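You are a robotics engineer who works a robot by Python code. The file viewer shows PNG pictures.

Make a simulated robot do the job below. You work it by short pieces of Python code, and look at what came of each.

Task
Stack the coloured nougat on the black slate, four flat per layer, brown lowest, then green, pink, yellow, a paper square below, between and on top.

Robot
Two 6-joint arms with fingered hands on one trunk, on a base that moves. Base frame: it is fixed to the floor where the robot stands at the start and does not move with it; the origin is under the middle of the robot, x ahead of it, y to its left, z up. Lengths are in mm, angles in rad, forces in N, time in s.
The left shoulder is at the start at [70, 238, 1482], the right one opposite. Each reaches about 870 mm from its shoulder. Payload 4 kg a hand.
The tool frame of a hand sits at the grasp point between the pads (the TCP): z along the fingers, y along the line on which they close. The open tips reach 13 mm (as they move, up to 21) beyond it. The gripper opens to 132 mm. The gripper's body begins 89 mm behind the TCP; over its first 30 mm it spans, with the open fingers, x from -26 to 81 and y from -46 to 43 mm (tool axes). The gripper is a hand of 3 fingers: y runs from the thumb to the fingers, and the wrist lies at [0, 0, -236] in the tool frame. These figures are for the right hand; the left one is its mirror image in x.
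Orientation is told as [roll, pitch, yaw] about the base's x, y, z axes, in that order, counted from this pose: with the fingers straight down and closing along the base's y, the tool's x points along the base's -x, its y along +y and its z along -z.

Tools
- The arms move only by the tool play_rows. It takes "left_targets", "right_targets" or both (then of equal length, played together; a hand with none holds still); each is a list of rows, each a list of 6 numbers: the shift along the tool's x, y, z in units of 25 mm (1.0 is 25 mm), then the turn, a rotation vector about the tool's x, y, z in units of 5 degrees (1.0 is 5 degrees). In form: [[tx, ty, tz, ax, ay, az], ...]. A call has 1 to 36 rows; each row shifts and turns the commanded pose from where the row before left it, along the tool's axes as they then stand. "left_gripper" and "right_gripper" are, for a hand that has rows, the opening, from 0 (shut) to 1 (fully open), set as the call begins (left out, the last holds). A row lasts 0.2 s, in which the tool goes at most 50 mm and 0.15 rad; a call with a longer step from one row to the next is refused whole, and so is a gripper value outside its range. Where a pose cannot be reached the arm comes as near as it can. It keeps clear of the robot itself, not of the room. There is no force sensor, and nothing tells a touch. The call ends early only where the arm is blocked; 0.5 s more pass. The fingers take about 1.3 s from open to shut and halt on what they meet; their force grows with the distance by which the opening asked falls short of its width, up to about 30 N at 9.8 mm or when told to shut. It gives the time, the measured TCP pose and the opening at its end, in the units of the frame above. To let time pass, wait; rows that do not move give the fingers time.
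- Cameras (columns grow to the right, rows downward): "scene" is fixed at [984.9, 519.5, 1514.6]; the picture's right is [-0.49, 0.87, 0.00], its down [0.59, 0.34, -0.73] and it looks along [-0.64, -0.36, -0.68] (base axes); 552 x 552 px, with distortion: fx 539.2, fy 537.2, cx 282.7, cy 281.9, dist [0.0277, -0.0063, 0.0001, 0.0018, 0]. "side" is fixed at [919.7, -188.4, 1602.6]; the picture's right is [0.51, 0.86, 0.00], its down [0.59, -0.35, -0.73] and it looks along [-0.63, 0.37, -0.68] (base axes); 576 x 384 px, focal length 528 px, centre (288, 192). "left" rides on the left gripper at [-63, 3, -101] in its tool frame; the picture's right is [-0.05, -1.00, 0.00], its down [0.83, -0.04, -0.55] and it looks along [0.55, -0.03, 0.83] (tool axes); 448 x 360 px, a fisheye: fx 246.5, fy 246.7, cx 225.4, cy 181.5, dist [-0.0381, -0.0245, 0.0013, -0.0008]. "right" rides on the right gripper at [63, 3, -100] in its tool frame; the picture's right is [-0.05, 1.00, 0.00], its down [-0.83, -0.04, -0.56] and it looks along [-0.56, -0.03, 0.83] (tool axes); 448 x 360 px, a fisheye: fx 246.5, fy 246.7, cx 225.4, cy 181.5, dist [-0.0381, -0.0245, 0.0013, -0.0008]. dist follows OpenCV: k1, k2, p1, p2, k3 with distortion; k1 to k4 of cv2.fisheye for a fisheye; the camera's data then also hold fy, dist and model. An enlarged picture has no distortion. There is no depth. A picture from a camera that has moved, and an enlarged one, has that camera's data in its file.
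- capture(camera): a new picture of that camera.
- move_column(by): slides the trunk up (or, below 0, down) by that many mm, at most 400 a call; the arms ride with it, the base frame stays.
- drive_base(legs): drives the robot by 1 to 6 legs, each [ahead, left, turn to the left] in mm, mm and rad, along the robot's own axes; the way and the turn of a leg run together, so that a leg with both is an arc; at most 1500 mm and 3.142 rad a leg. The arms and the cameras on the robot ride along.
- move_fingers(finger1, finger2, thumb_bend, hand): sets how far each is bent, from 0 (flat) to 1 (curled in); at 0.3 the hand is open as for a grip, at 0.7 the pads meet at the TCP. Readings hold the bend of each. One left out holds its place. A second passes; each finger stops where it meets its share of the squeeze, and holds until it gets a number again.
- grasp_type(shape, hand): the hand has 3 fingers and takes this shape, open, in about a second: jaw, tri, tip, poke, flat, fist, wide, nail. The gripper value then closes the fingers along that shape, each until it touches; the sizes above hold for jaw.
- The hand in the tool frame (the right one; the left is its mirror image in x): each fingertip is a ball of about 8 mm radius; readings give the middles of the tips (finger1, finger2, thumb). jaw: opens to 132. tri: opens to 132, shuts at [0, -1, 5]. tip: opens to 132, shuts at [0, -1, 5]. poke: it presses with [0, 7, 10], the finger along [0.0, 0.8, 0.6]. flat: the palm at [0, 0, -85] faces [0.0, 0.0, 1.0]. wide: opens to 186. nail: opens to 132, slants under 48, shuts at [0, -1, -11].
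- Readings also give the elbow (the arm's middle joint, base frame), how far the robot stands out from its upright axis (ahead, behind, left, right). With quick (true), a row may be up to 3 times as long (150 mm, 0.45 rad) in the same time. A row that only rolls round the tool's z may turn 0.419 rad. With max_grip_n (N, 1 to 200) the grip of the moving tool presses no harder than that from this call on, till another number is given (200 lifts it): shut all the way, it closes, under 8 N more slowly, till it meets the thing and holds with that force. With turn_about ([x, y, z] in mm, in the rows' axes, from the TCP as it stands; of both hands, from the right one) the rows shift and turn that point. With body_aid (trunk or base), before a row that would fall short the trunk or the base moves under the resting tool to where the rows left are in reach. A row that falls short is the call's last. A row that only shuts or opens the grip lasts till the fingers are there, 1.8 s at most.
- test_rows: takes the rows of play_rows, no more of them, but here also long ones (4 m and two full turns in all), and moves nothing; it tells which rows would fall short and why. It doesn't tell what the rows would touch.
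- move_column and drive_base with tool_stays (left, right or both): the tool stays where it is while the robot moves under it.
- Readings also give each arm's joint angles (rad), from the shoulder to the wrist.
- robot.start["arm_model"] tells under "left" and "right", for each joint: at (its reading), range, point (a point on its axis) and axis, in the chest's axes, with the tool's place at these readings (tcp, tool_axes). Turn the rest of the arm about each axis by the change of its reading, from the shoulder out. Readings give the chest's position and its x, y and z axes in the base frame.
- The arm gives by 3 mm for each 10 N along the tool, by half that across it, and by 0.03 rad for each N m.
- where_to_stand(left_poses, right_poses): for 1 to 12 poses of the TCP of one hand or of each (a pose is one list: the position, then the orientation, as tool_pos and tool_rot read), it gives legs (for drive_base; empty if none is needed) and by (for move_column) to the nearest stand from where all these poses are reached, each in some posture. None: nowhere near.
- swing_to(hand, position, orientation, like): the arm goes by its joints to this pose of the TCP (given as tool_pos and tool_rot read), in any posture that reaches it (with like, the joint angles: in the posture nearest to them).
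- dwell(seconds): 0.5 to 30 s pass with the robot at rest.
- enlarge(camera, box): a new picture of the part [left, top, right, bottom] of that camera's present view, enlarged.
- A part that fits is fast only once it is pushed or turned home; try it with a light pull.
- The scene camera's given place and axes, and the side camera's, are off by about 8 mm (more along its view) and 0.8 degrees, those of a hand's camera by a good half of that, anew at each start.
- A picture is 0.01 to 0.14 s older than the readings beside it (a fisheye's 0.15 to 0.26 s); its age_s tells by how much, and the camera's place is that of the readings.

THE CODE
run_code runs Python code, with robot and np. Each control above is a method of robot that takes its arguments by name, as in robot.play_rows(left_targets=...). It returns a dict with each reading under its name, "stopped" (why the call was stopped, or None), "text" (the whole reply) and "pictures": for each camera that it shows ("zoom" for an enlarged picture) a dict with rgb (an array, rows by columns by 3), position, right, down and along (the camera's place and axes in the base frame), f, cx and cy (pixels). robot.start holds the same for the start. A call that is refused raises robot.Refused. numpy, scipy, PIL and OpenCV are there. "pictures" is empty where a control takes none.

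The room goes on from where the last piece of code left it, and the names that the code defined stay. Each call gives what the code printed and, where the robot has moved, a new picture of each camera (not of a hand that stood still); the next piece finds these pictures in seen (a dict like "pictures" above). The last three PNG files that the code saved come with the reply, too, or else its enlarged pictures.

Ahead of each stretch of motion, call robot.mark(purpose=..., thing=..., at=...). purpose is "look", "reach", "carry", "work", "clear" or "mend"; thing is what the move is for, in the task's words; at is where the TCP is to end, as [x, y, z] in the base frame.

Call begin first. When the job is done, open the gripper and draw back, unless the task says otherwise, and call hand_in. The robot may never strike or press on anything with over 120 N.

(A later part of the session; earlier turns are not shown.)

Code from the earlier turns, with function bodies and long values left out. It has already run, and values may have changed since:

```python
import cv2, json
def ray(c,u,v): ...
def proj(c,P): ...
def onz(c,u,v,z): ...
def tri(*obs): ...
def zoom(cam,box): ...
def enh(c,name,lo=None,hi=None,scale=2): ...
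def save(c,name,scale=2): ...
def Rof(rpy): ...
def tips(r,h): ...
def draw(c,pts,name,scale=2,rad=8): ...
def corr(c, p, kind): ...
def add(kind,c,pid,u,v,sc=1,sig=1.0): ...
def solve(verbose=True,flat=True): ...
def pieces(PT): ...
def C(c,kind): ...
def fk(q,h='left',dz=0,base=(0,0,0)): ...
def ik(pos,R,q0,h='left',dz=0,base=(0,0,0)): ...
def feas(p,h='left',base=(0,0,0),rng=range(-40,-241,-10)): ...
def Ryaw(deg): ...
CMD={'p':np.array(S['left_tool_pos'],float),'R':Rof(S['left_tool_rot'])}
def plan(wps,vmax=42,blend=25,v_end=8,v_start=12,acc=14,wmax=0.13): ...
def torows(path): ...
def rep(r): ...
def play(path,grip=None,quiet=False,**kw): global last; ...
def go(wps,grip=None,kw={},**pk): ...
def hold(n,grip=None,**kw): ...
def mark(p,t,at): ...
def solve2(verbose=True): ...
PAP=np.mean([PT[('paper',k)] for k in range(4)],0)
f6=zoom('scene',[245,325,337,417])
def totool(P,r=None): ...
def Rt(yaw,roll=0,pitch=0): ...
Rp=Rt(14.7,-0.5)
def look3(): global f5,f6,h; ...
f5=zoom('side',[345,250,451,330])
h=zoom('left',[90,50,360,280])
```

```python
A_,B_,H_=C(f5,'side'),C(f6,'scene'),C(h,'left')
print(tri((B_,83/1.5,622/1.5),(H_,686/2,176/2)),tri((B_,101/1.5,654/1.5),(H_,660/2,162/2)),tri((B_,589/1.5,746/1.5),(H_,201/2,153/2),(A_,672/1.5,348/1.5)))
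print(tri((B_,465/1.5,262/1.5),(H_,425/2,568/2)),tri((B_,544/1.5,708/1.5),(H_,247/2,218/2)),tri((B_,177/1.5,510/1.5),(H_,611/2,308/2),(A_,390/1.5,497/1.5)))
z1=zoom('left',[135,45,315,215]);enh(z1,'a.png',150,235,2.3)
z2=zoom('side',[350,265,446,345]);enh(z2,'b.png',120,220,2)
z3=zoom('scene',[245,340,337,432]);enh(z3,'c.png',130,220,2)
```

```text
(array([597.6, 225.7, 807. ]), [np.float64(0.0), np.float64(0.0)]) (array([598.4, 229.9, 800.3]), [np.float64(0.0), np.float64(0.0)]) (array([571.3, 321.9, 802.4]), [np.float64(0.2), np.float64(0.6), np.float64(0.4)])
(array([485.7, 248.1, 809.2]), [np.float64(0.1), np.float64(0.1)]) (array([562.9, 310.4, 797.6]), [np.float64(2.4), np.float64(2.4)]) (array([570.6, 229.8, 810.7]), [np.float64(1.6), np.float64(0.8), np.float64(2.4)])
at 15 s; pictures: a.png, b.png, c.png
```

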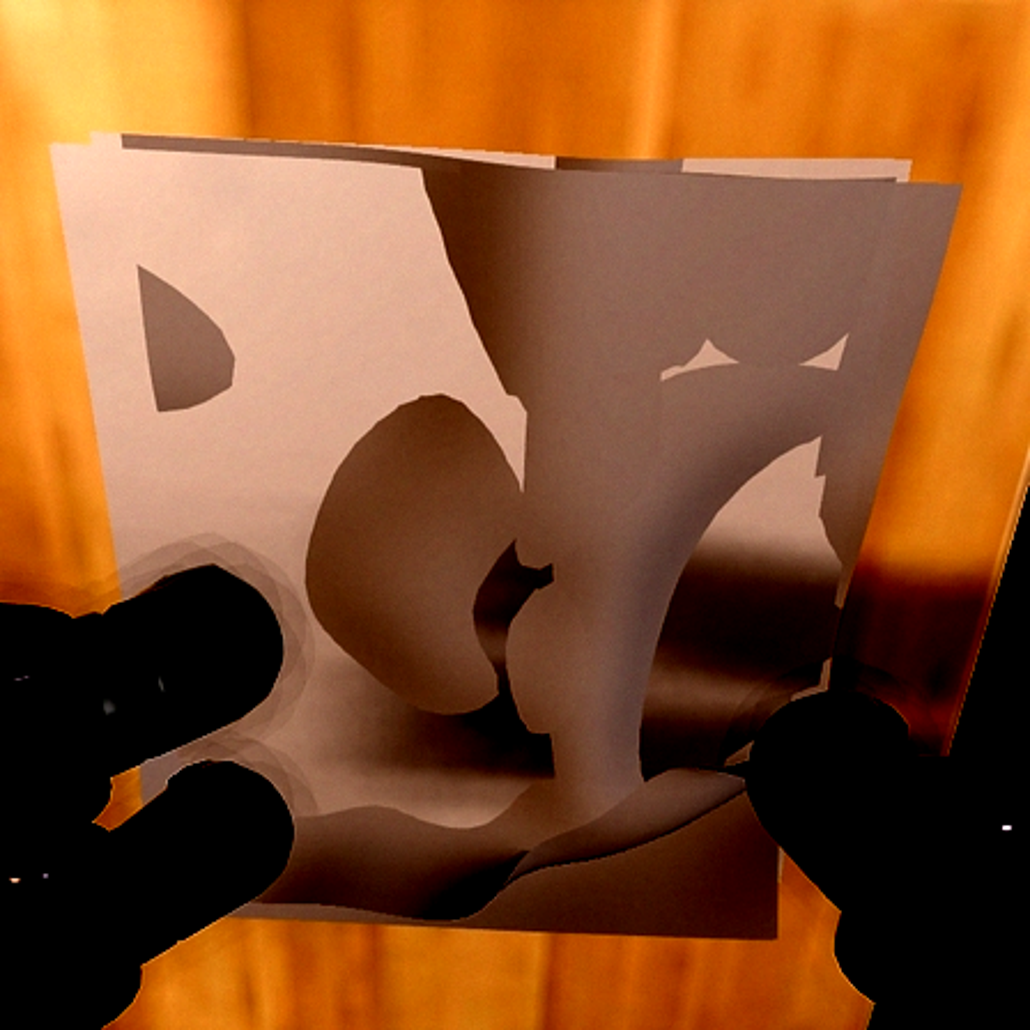

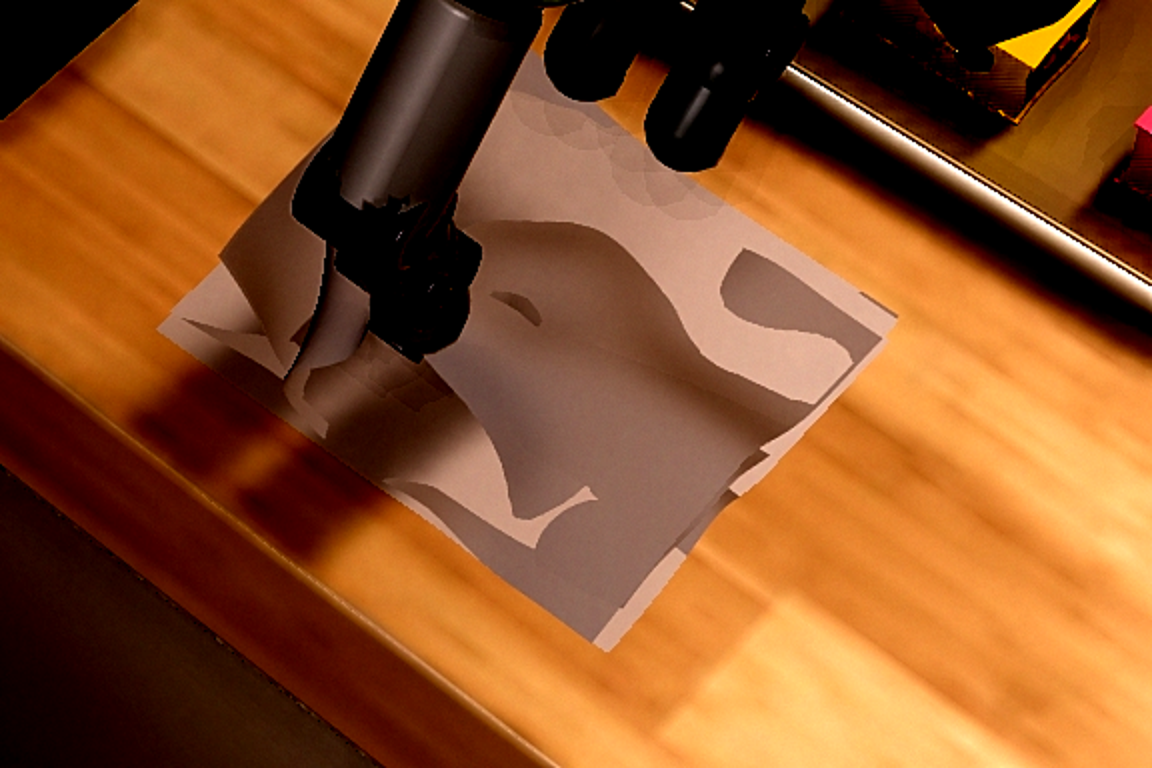

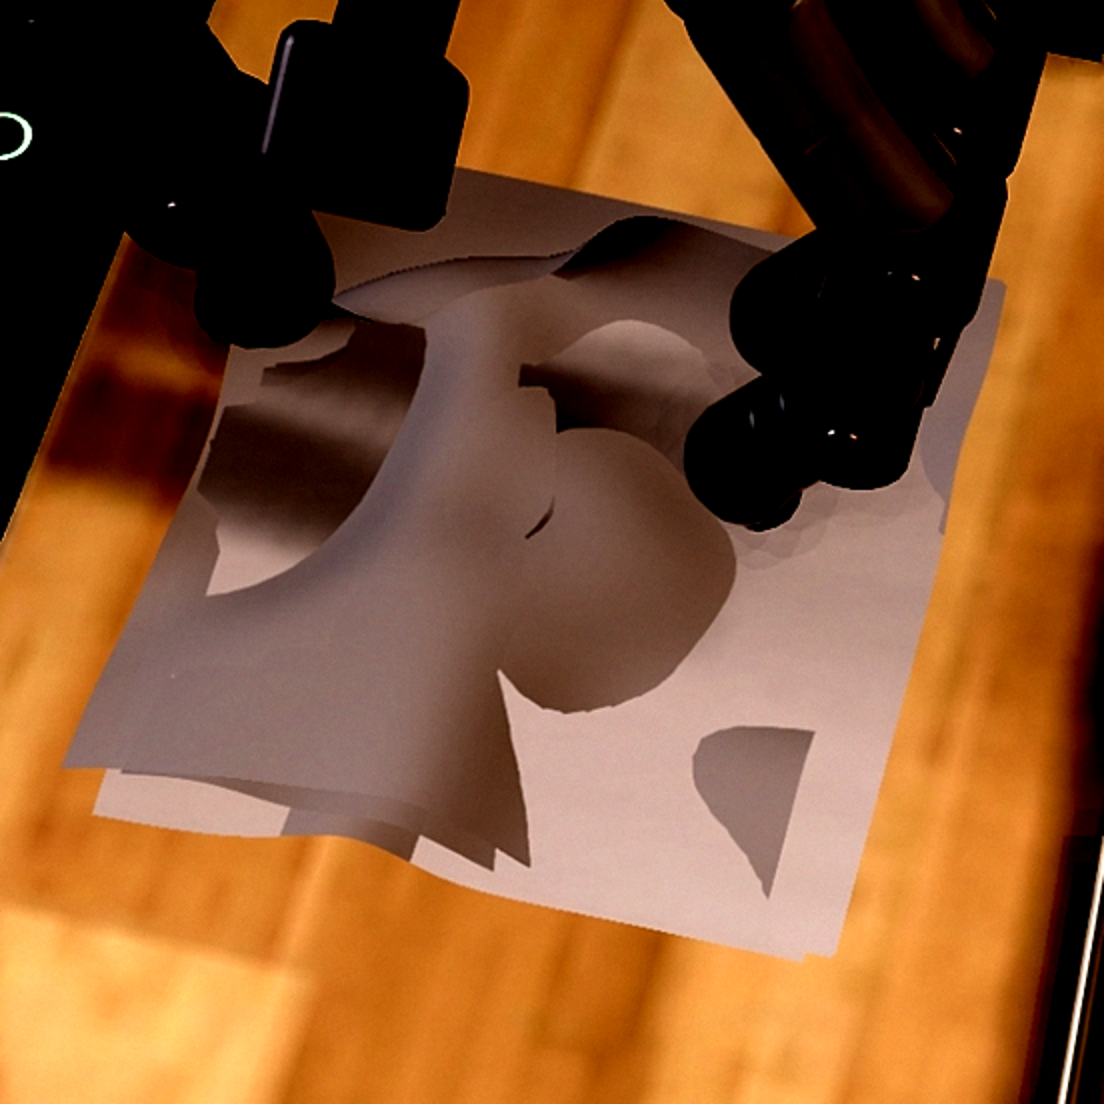

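```python
z1=zoom('left',[135,45,215,105]);enh(z1,'a.png',150,240,2.3)
z2=zoom('left',[235,45,315,105]);enh(z2,'b.png',150,240,2.3)
z3=zoom('left',[195,150,295,220]);enh(z3,'c.png',110,220,2.3)
```

```text
at 15 s; pictures: a.png, b.png, c.png
```

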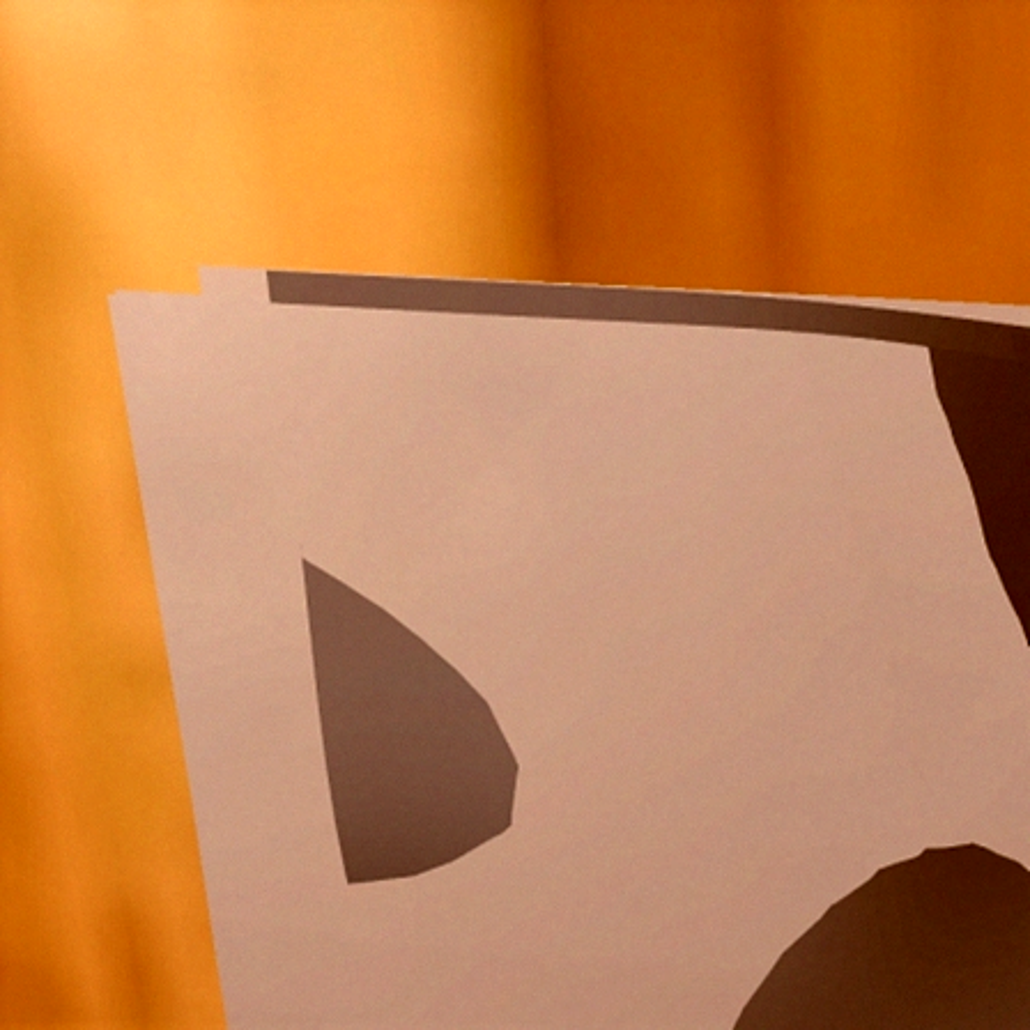

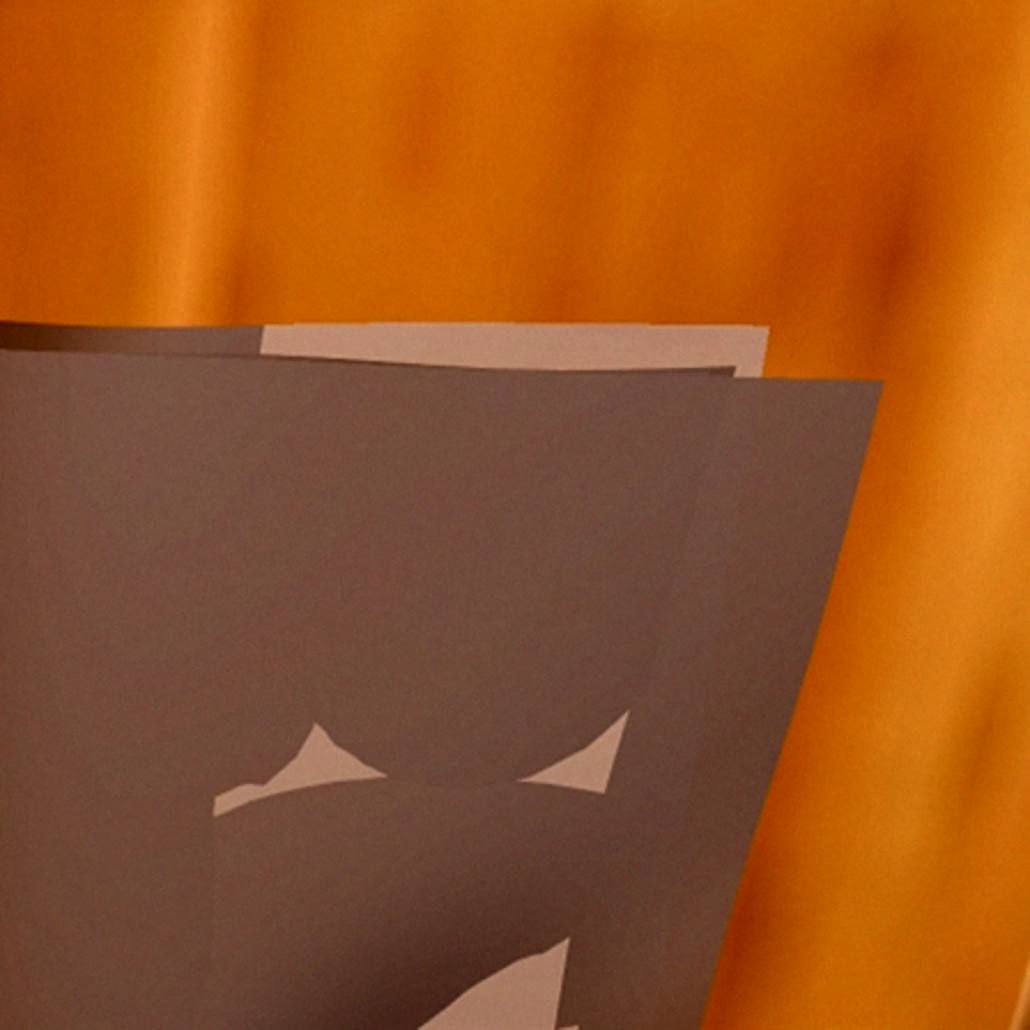

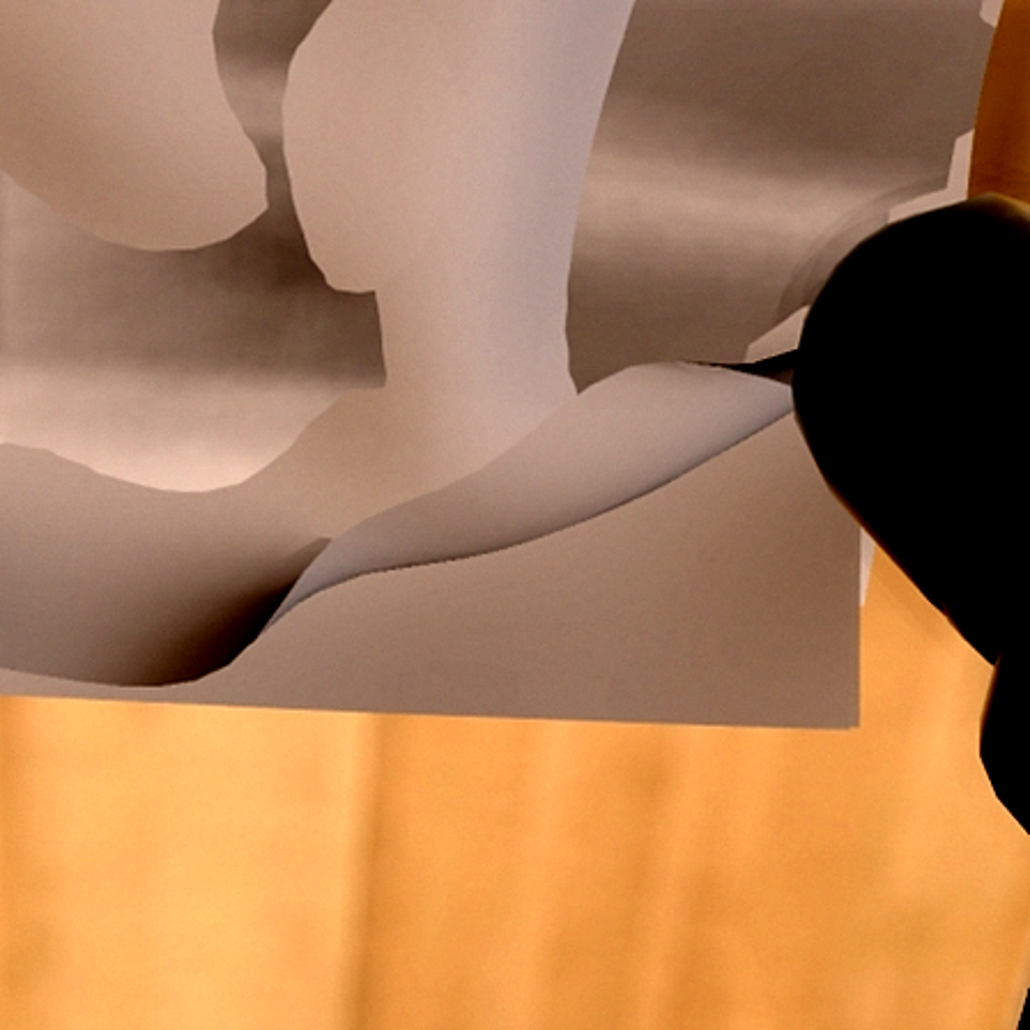

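```python
y1=zoom('scene',[250,342,310,402]);enh(y1,'a.png',120,220,1.8)
y2=zoom('side',[355,280,415,320]);enh(y2,'b.png',110,210,2)
y3=zoom('left',[140,140,310,230]);enh(y3,'c.png',110,230,2.5)
```

```text
at 15 s; pictures: a.png, b.png, c.png
```

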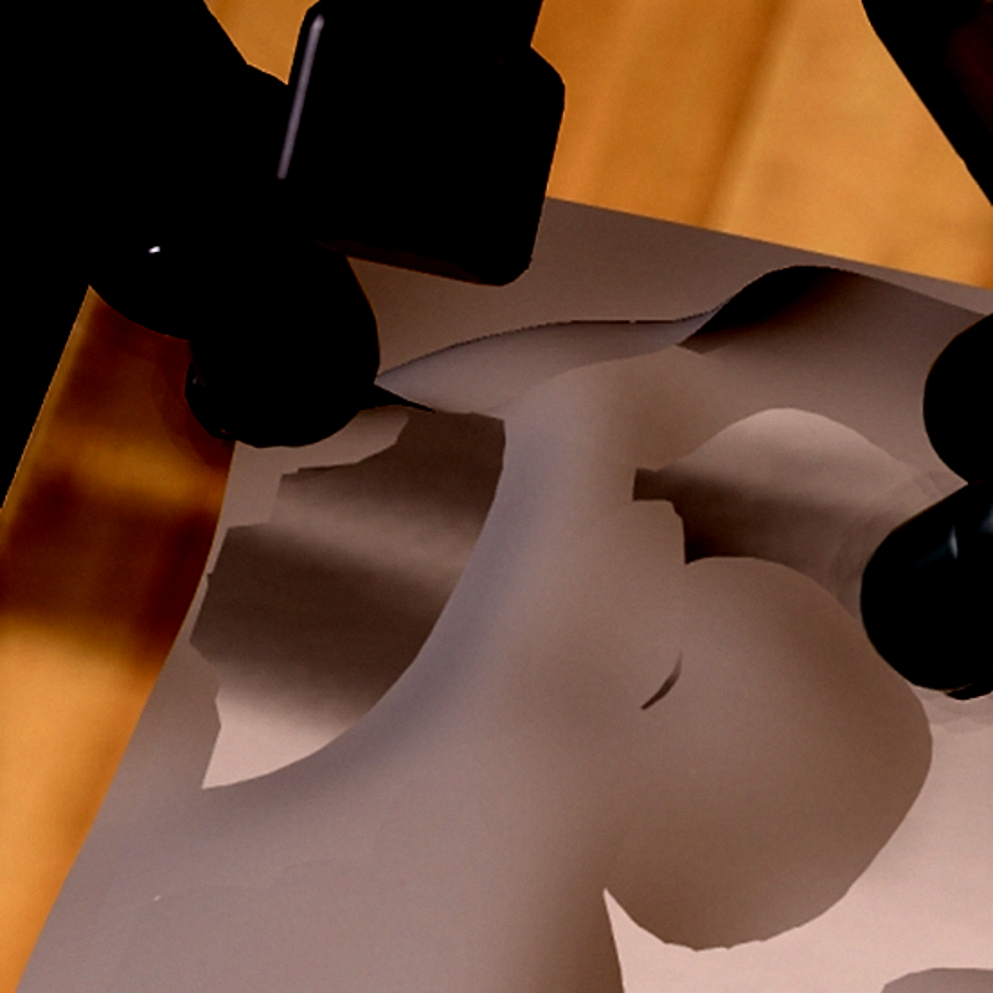

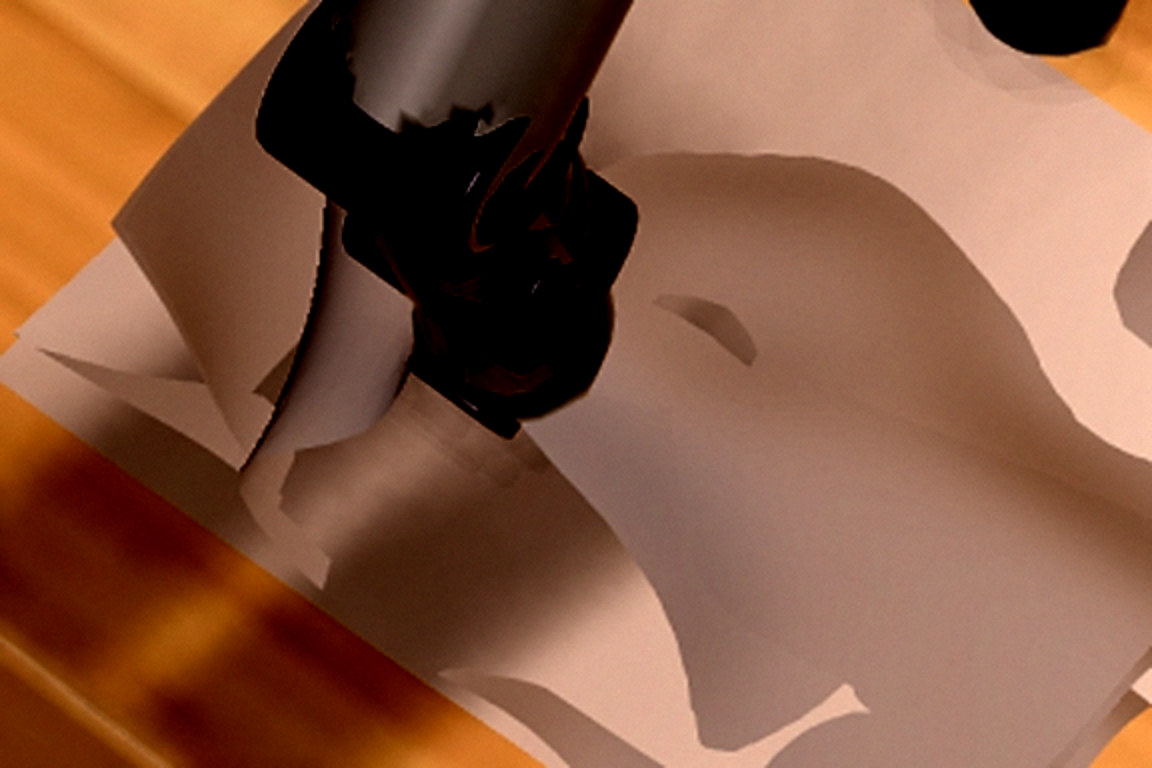

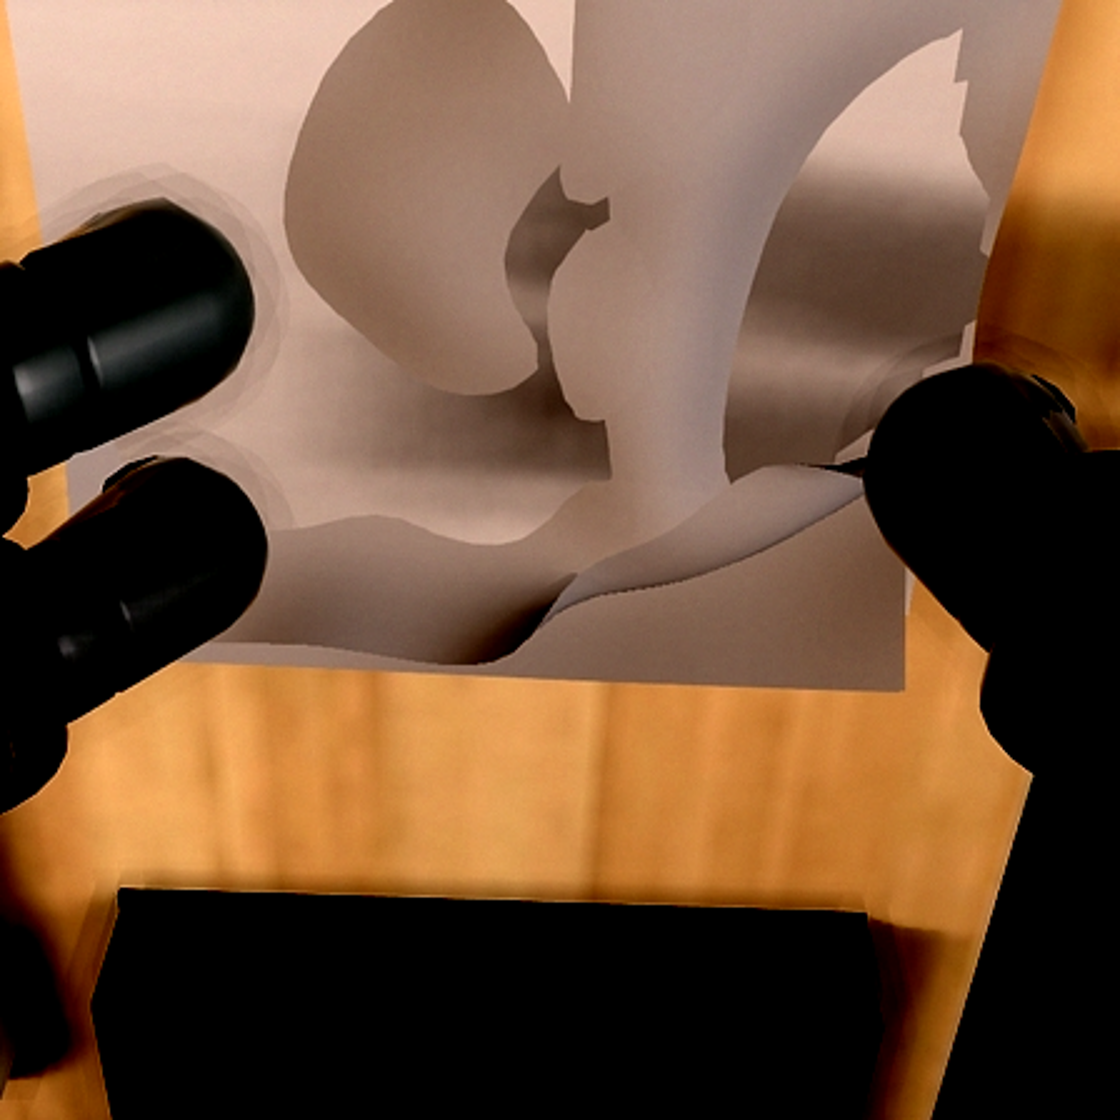

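```python
q1=zoom('side',[385,300,440,340]);enh(q1,'a.png',130,215,2)
q2=zoom('scene',[248,385,328,425]);enh(q2,'b.png',150,220,2.2)
print(tri((B_,83/1.5,622/1.5),(H_,686/2,176/2),(A_,452/1.5,578/1.5)))
print('near right raised',tri((C(y2,'side'),113/2,222/2),(C(y3,'left'),904/2.5,690/2.5)))
print('ruck end',tri((C(y2,'side'),242/2,470/2),(C(y1,'scene'),372/1.8,385/1.8)))
```

```text
(array([598.3, 227.3, 810.5]), [np.float64(1.0), np.float64(0.9), np.float64(0.6)])
near right raised (array([507. , 209.7, 824.4]), [np.float64(0.7), np.float64(0.7)])
ruck end (array([519.9, 215.7, 803.6]), [np.float64(3.6), np.float64(3.6)])
at 15 s; pictures: a.png, b.png
```

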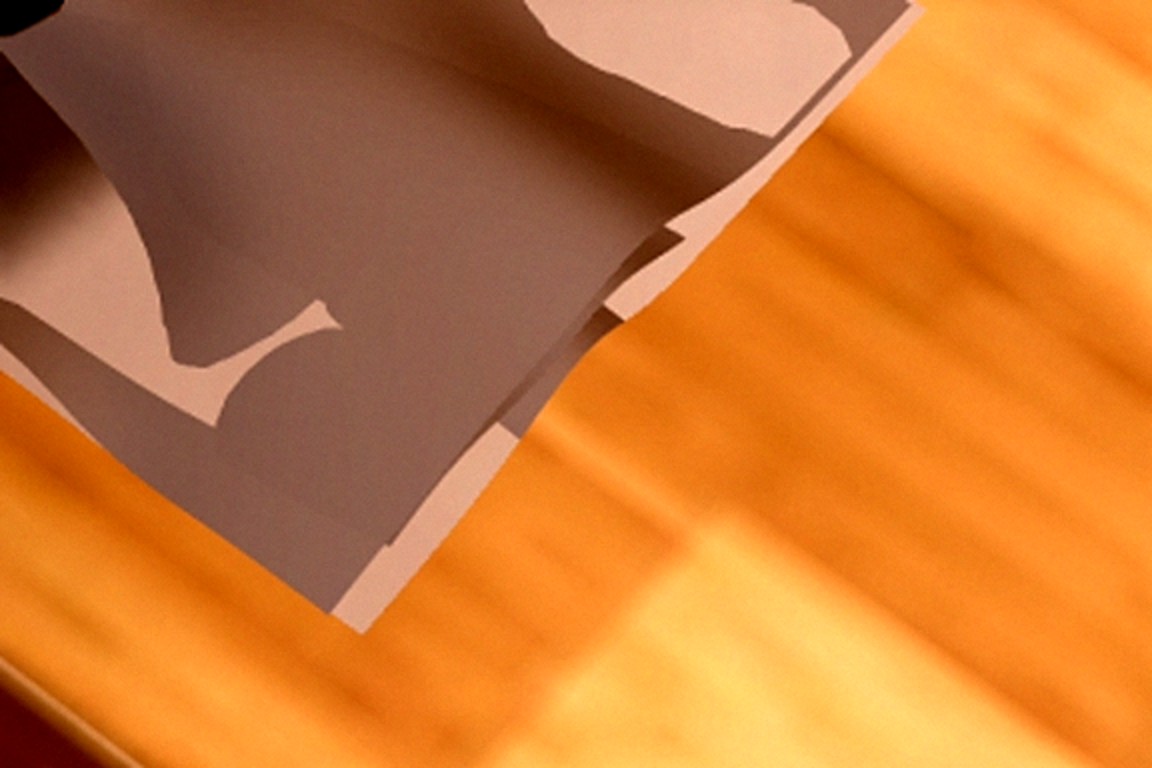

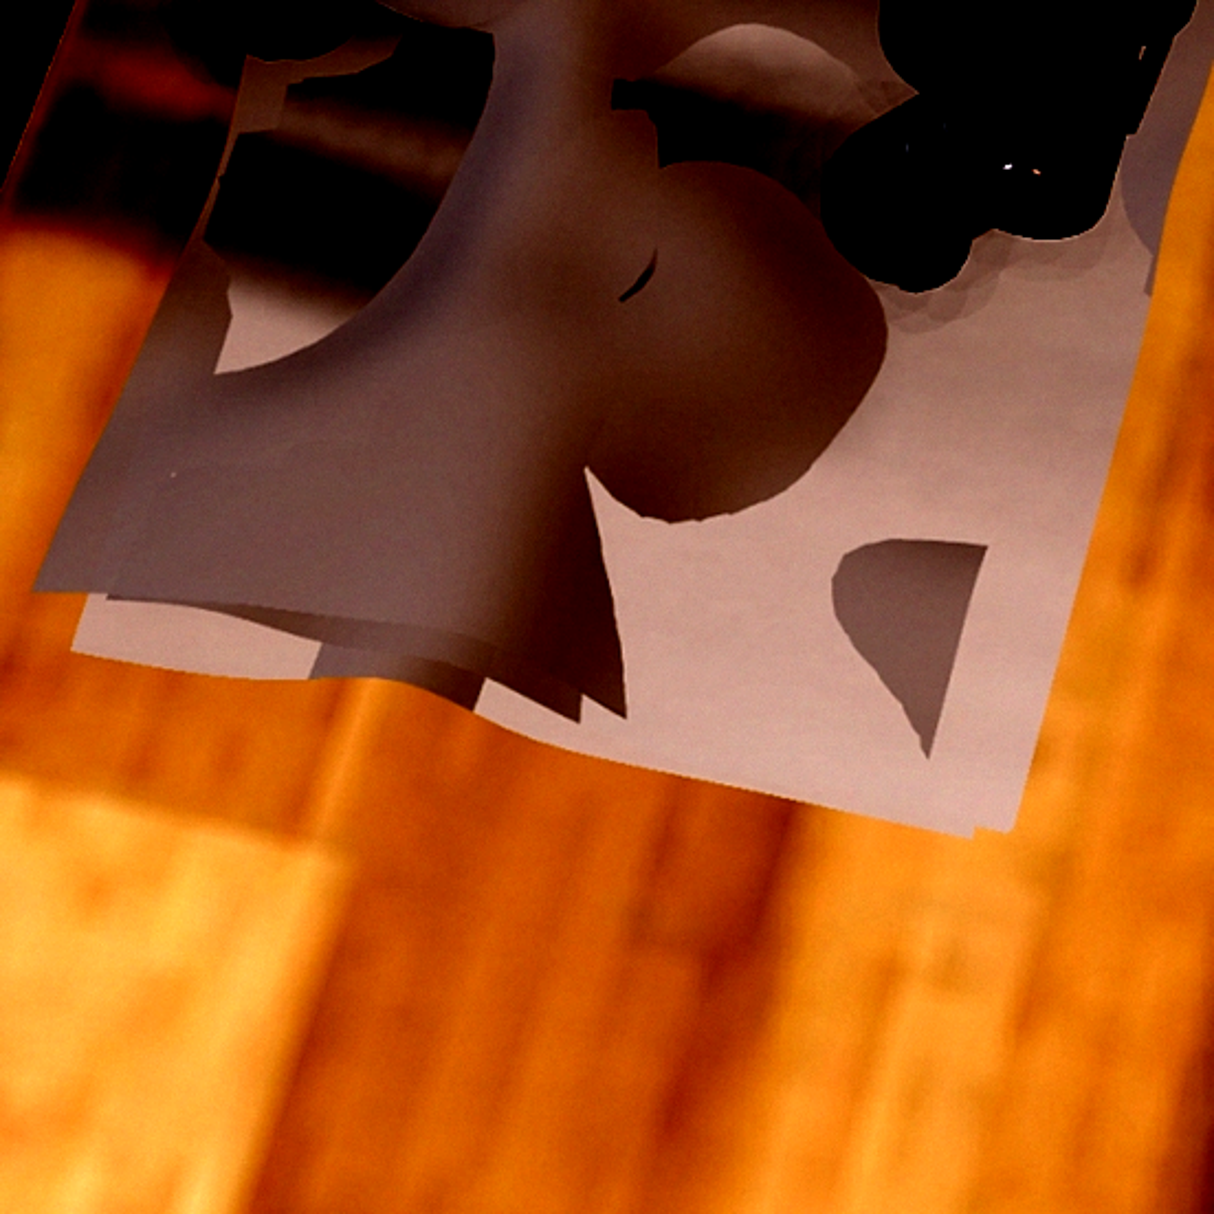

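```python
ANG=14.7
U=np.array([np.cos(np.radians(ANG)),np.sin(np.radians(ANG)),0]);V=np.array([-U[1],U[0],0]);Z=np.array([0,0,1.])
O=np.array([PAP[0],PAP[1],0.])
def W(u,v,z): return O+u*U+v*V+z*Z
def uv(P): P=np.array(P)-O; return np.stack([P@U,P@V,P@Z],-1)
Rd=Rt(ANG,0,-10)
print(Rd[:,2],Rd@np.array([12.3,74.2,5.2]),Rd@np.array([-12.3,74.2,5.2]))
F2=np.array([12.3,74.2,5.2])
def tcp_for(tipw,R,t): return tipw-R@t
tgt=tcp_for(W(27,30,813.5),Rd,F2);print(tgt)
for uu in (27,110): print(ik(tcp_for(W(uu,30,810),Rd,F2),Rd,last['left_joint angles'],dz=-145))
```

```text
[ 0.2  0.  -1. ] [-29.7  68.9  -7.3] [-6.2 75.1 -3. ]
[584.7 226.9 820.8]
(array([ 0.4, -0. ,  0. ,  1.2, -0.1, -1.5,  1.8]), np.float64(8.974278422683823e-13), array([ 228.2,  223.1, 1058. ]))
(array([ 0.8, -0. ,  0. ,  0.6, -0. , -1.2,  1.8]), np.float64(5.005848310508718e-13), array([ 320.4,  237.8, 1136.5]))
at 15 s; pictures: none, as the robot has not moved
```

```python
mark('reach','paper square',tgt)
r=go([(tgt+[-3,2,24],Rd),(tgt,Rd)],grip=132,kw=dict(max_grip_n=200),vmax=25,v_end=4,blend=15)
print(uv(tips(r,'left')))
def views():
    return zoom('scene',[245,345,355,455]),zoom('side',[350,262,470,345]),zoom('left',[40,60,300,300])
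v0=views();save(v0[0],'a.png',1.6);save(v0[1],'b.png',1.8);save(v0[2],'c.png',2)
```

```text
t 16.4 stop None pos [584.4, 224.5, 820.2] err [-0.3 -2.4 -0.6] roterr [0.002, 0.002, 0.001] w 131.7 tips [[-11.9, 74.9, 5.3], [11.7, 73.7, 4.4], [0.4, -75.3, 3.9]] bend [0.3, 0.3, 0.29] chest 1336.7
[[  49.9   28.4  817.2]
 [  26.5   27.2  814. ]
 [  37.7 -121.8  816.1]]
at 16 s; pictures: scene, left, side, a.png, b.png, c.png
```

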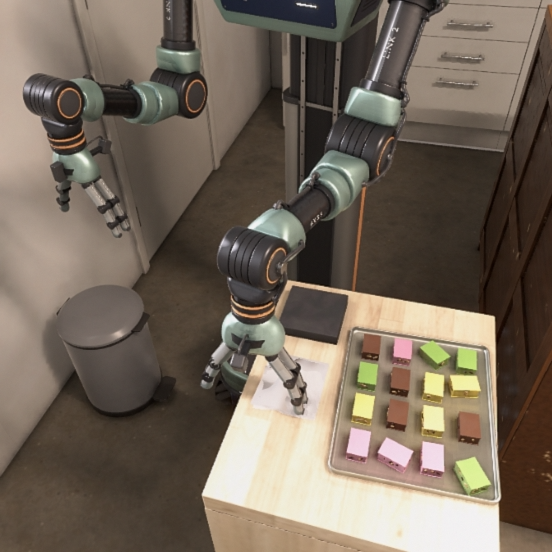

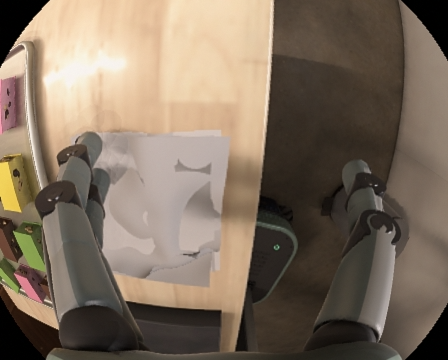

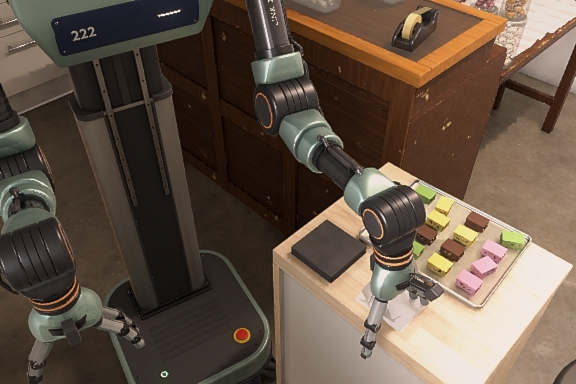

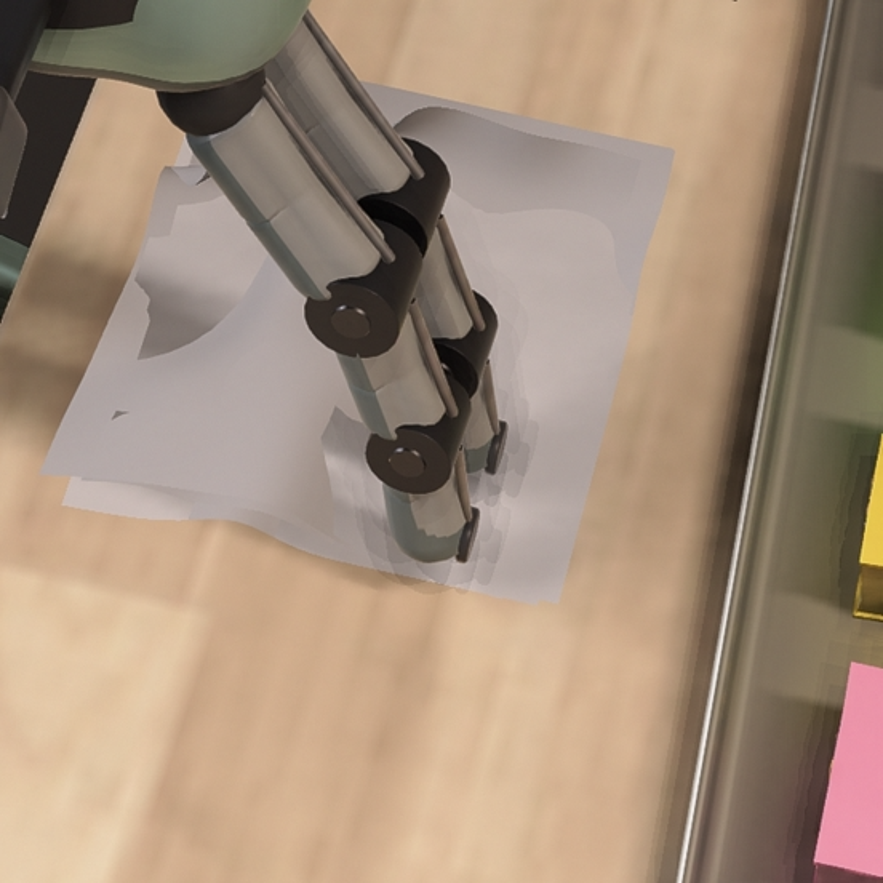

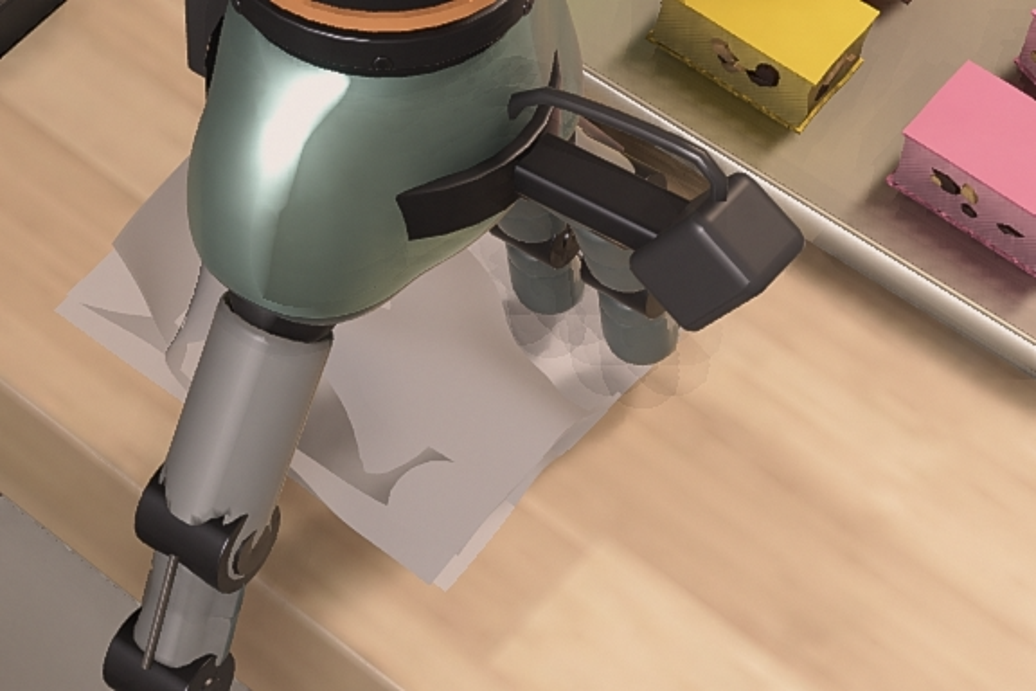

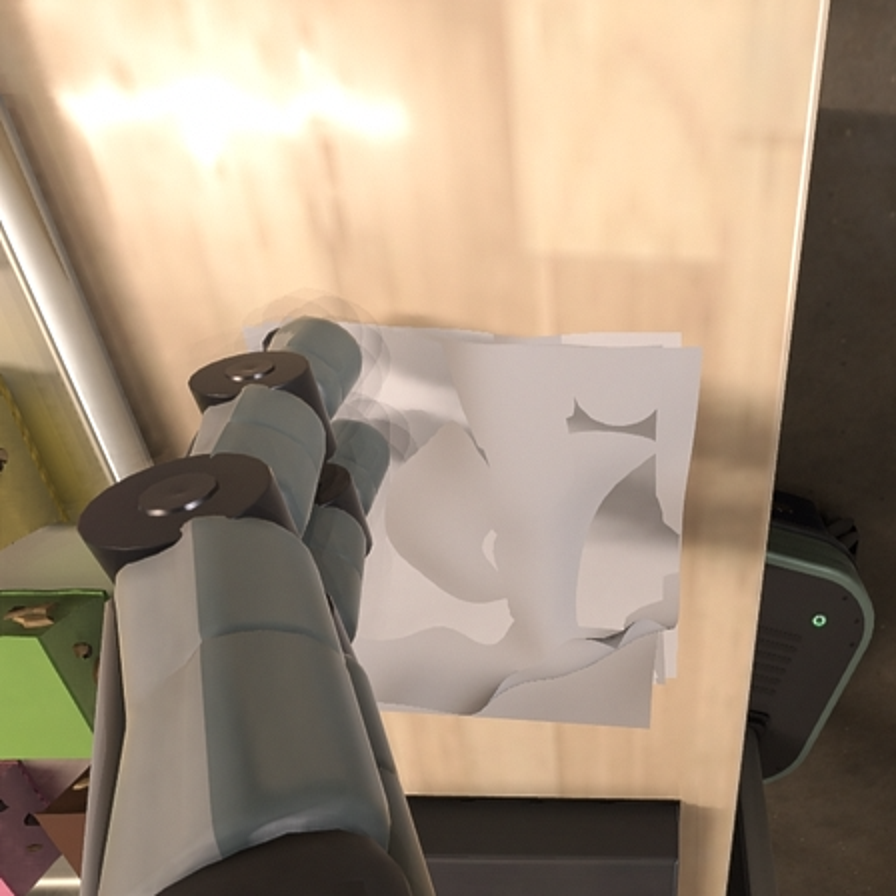

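```python
def pmask(c):
    g=cv2.GaussianBlur(c['rgb'],(0,0),1).astype(float)
    return ((g[...,0]-g[...,2])/(g[...,0]+1)<0.17)&(g[...,0]>120)
def chg(a,b,rois):
    d=pmask(a)^pmask(b);d=cv2.erode(d.astype(np.uint8),np.ones((2,2),np.uint8))
    return [int(d[t:bo,l:r].sum()) for l,t,r,bo in rois]
rois=[(15,270,110,340),(370,70,450,130),(320,355,370,400)]
mark('work','paper square',CMD['p']+U*20-Z*4)
ref=v0[0]
for i,(du,dz) in enumerate([(1.5,-1.8),(2,-.6),(2,-.5),(2,-.4),(2,-.4),(2,-.4),(2,-.4)]):
    r=play([(CMD['p']+U*du+Z*dz,Rd)],quiet=True)
    z=zoom('scene',[245,345,355,455]);c=chg(ref,z,rois)
    print(i,uv(CMD['p']+Rd@F2),uv(tips(r,'left'))[1],c)
    if max(c)>15: break
v1=views();save(v1[0],'a.png',1.6);save(v1[1],'b.png',1.8);save(v1[2],'c.png',2)
```

```text
0 [ 28.5  30.  811.7] [ 28.   26.4 811.4] [28, 0, 0]
at 17 s; pictures: scene, side, a.png, b.png, c.png
```

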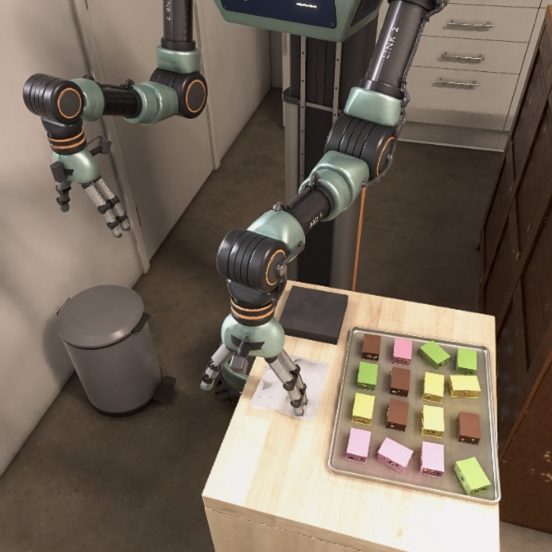

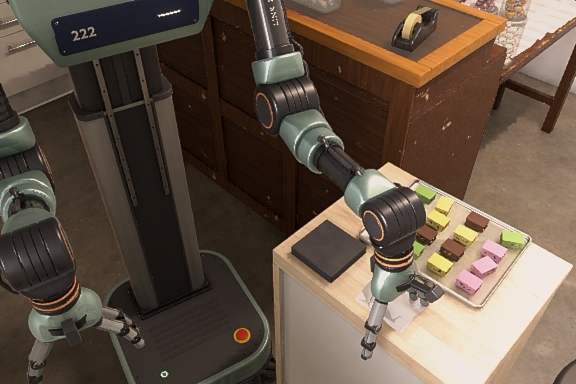

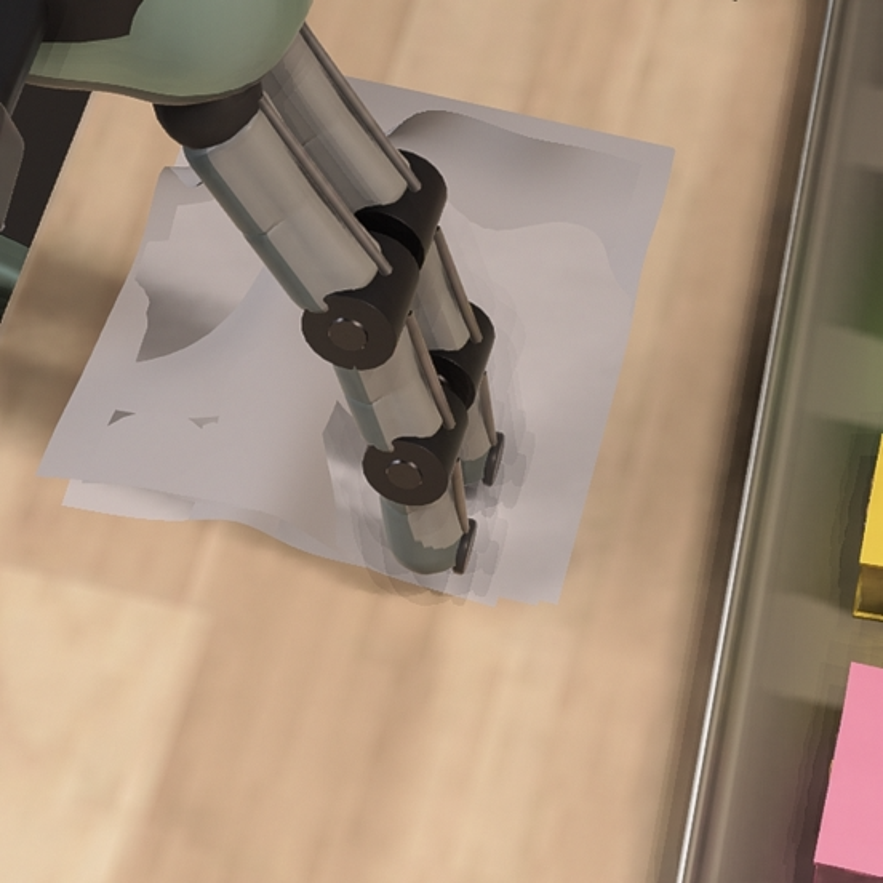

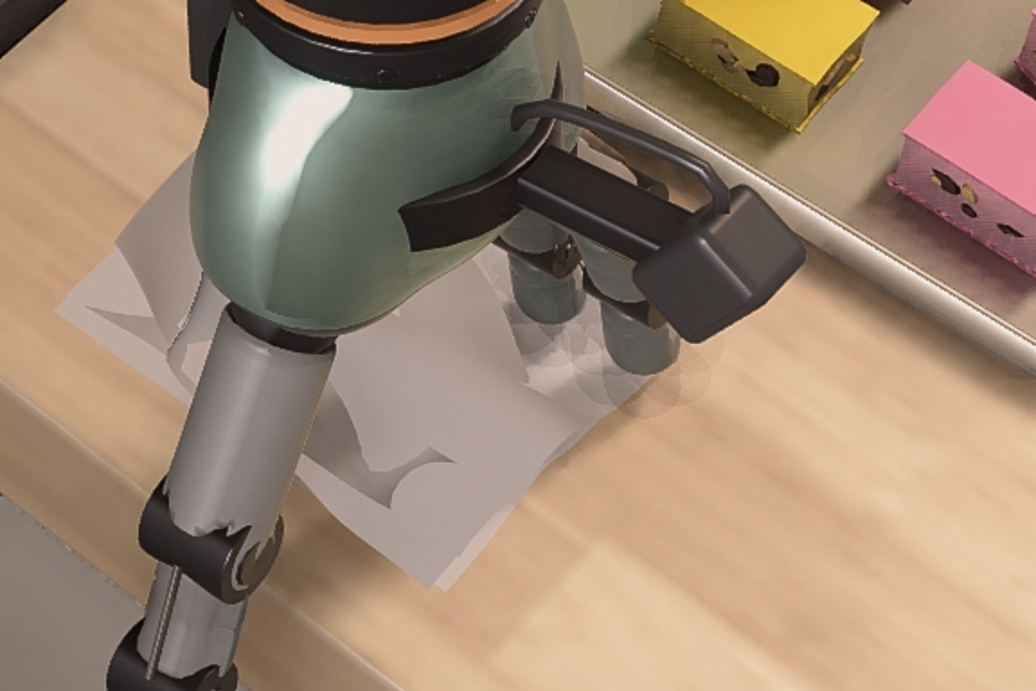

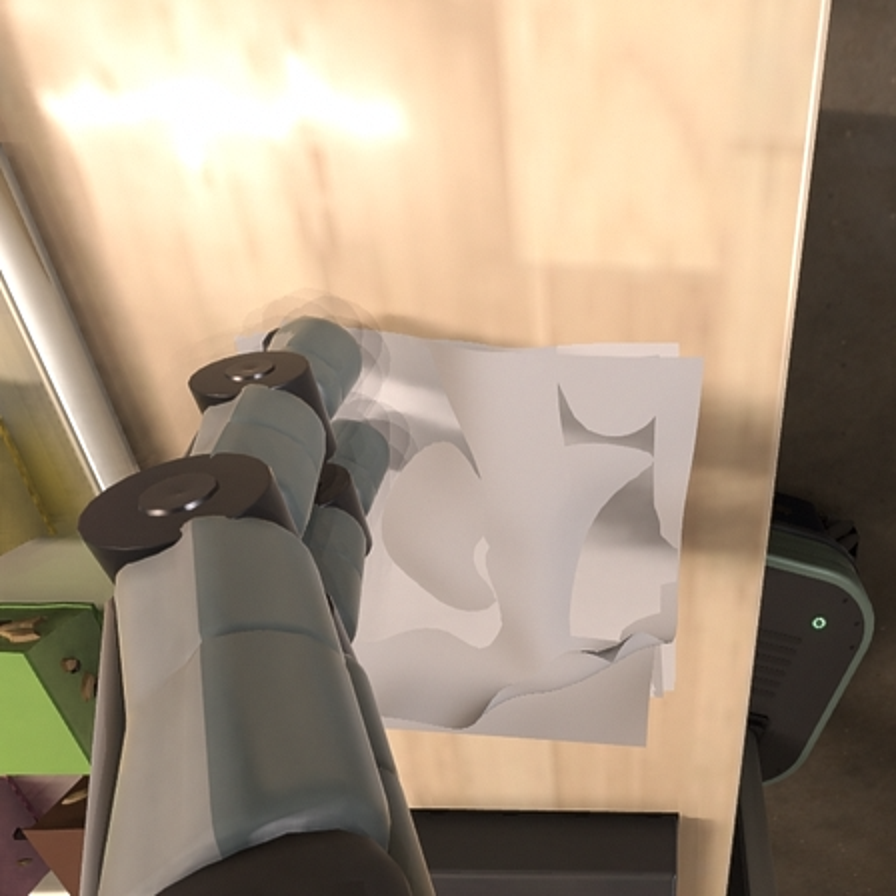

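```python
r=go([(CMD['p']+U*10,Rd)],vmax=4,v_start=3,v_end=3)
print(uv(tips(r,'left'))[1])
v1=views();save(v1[0],'a.png',1.6);save(v1[1],'b.png',1.8);save(v1[2],'c.png',2)
```

```text
t 18.2 stop None pos [594.9, 226.7, 816.1] err [-0.9 -3.1 -2.9] roterr [0.002, 0.002, 0.001] w 131.7 tips [[-11.9, 74.9, 5.3], [11.7, 73.7, 4.4], [-0.2, -75.4, 4.7]] bend [0.3, 0.3, 0.28] chest 1336.7
[ 37.2  26.7 809.9]
at 18 s; pictures: scene, left, side, a.png, b.png, c.png
```

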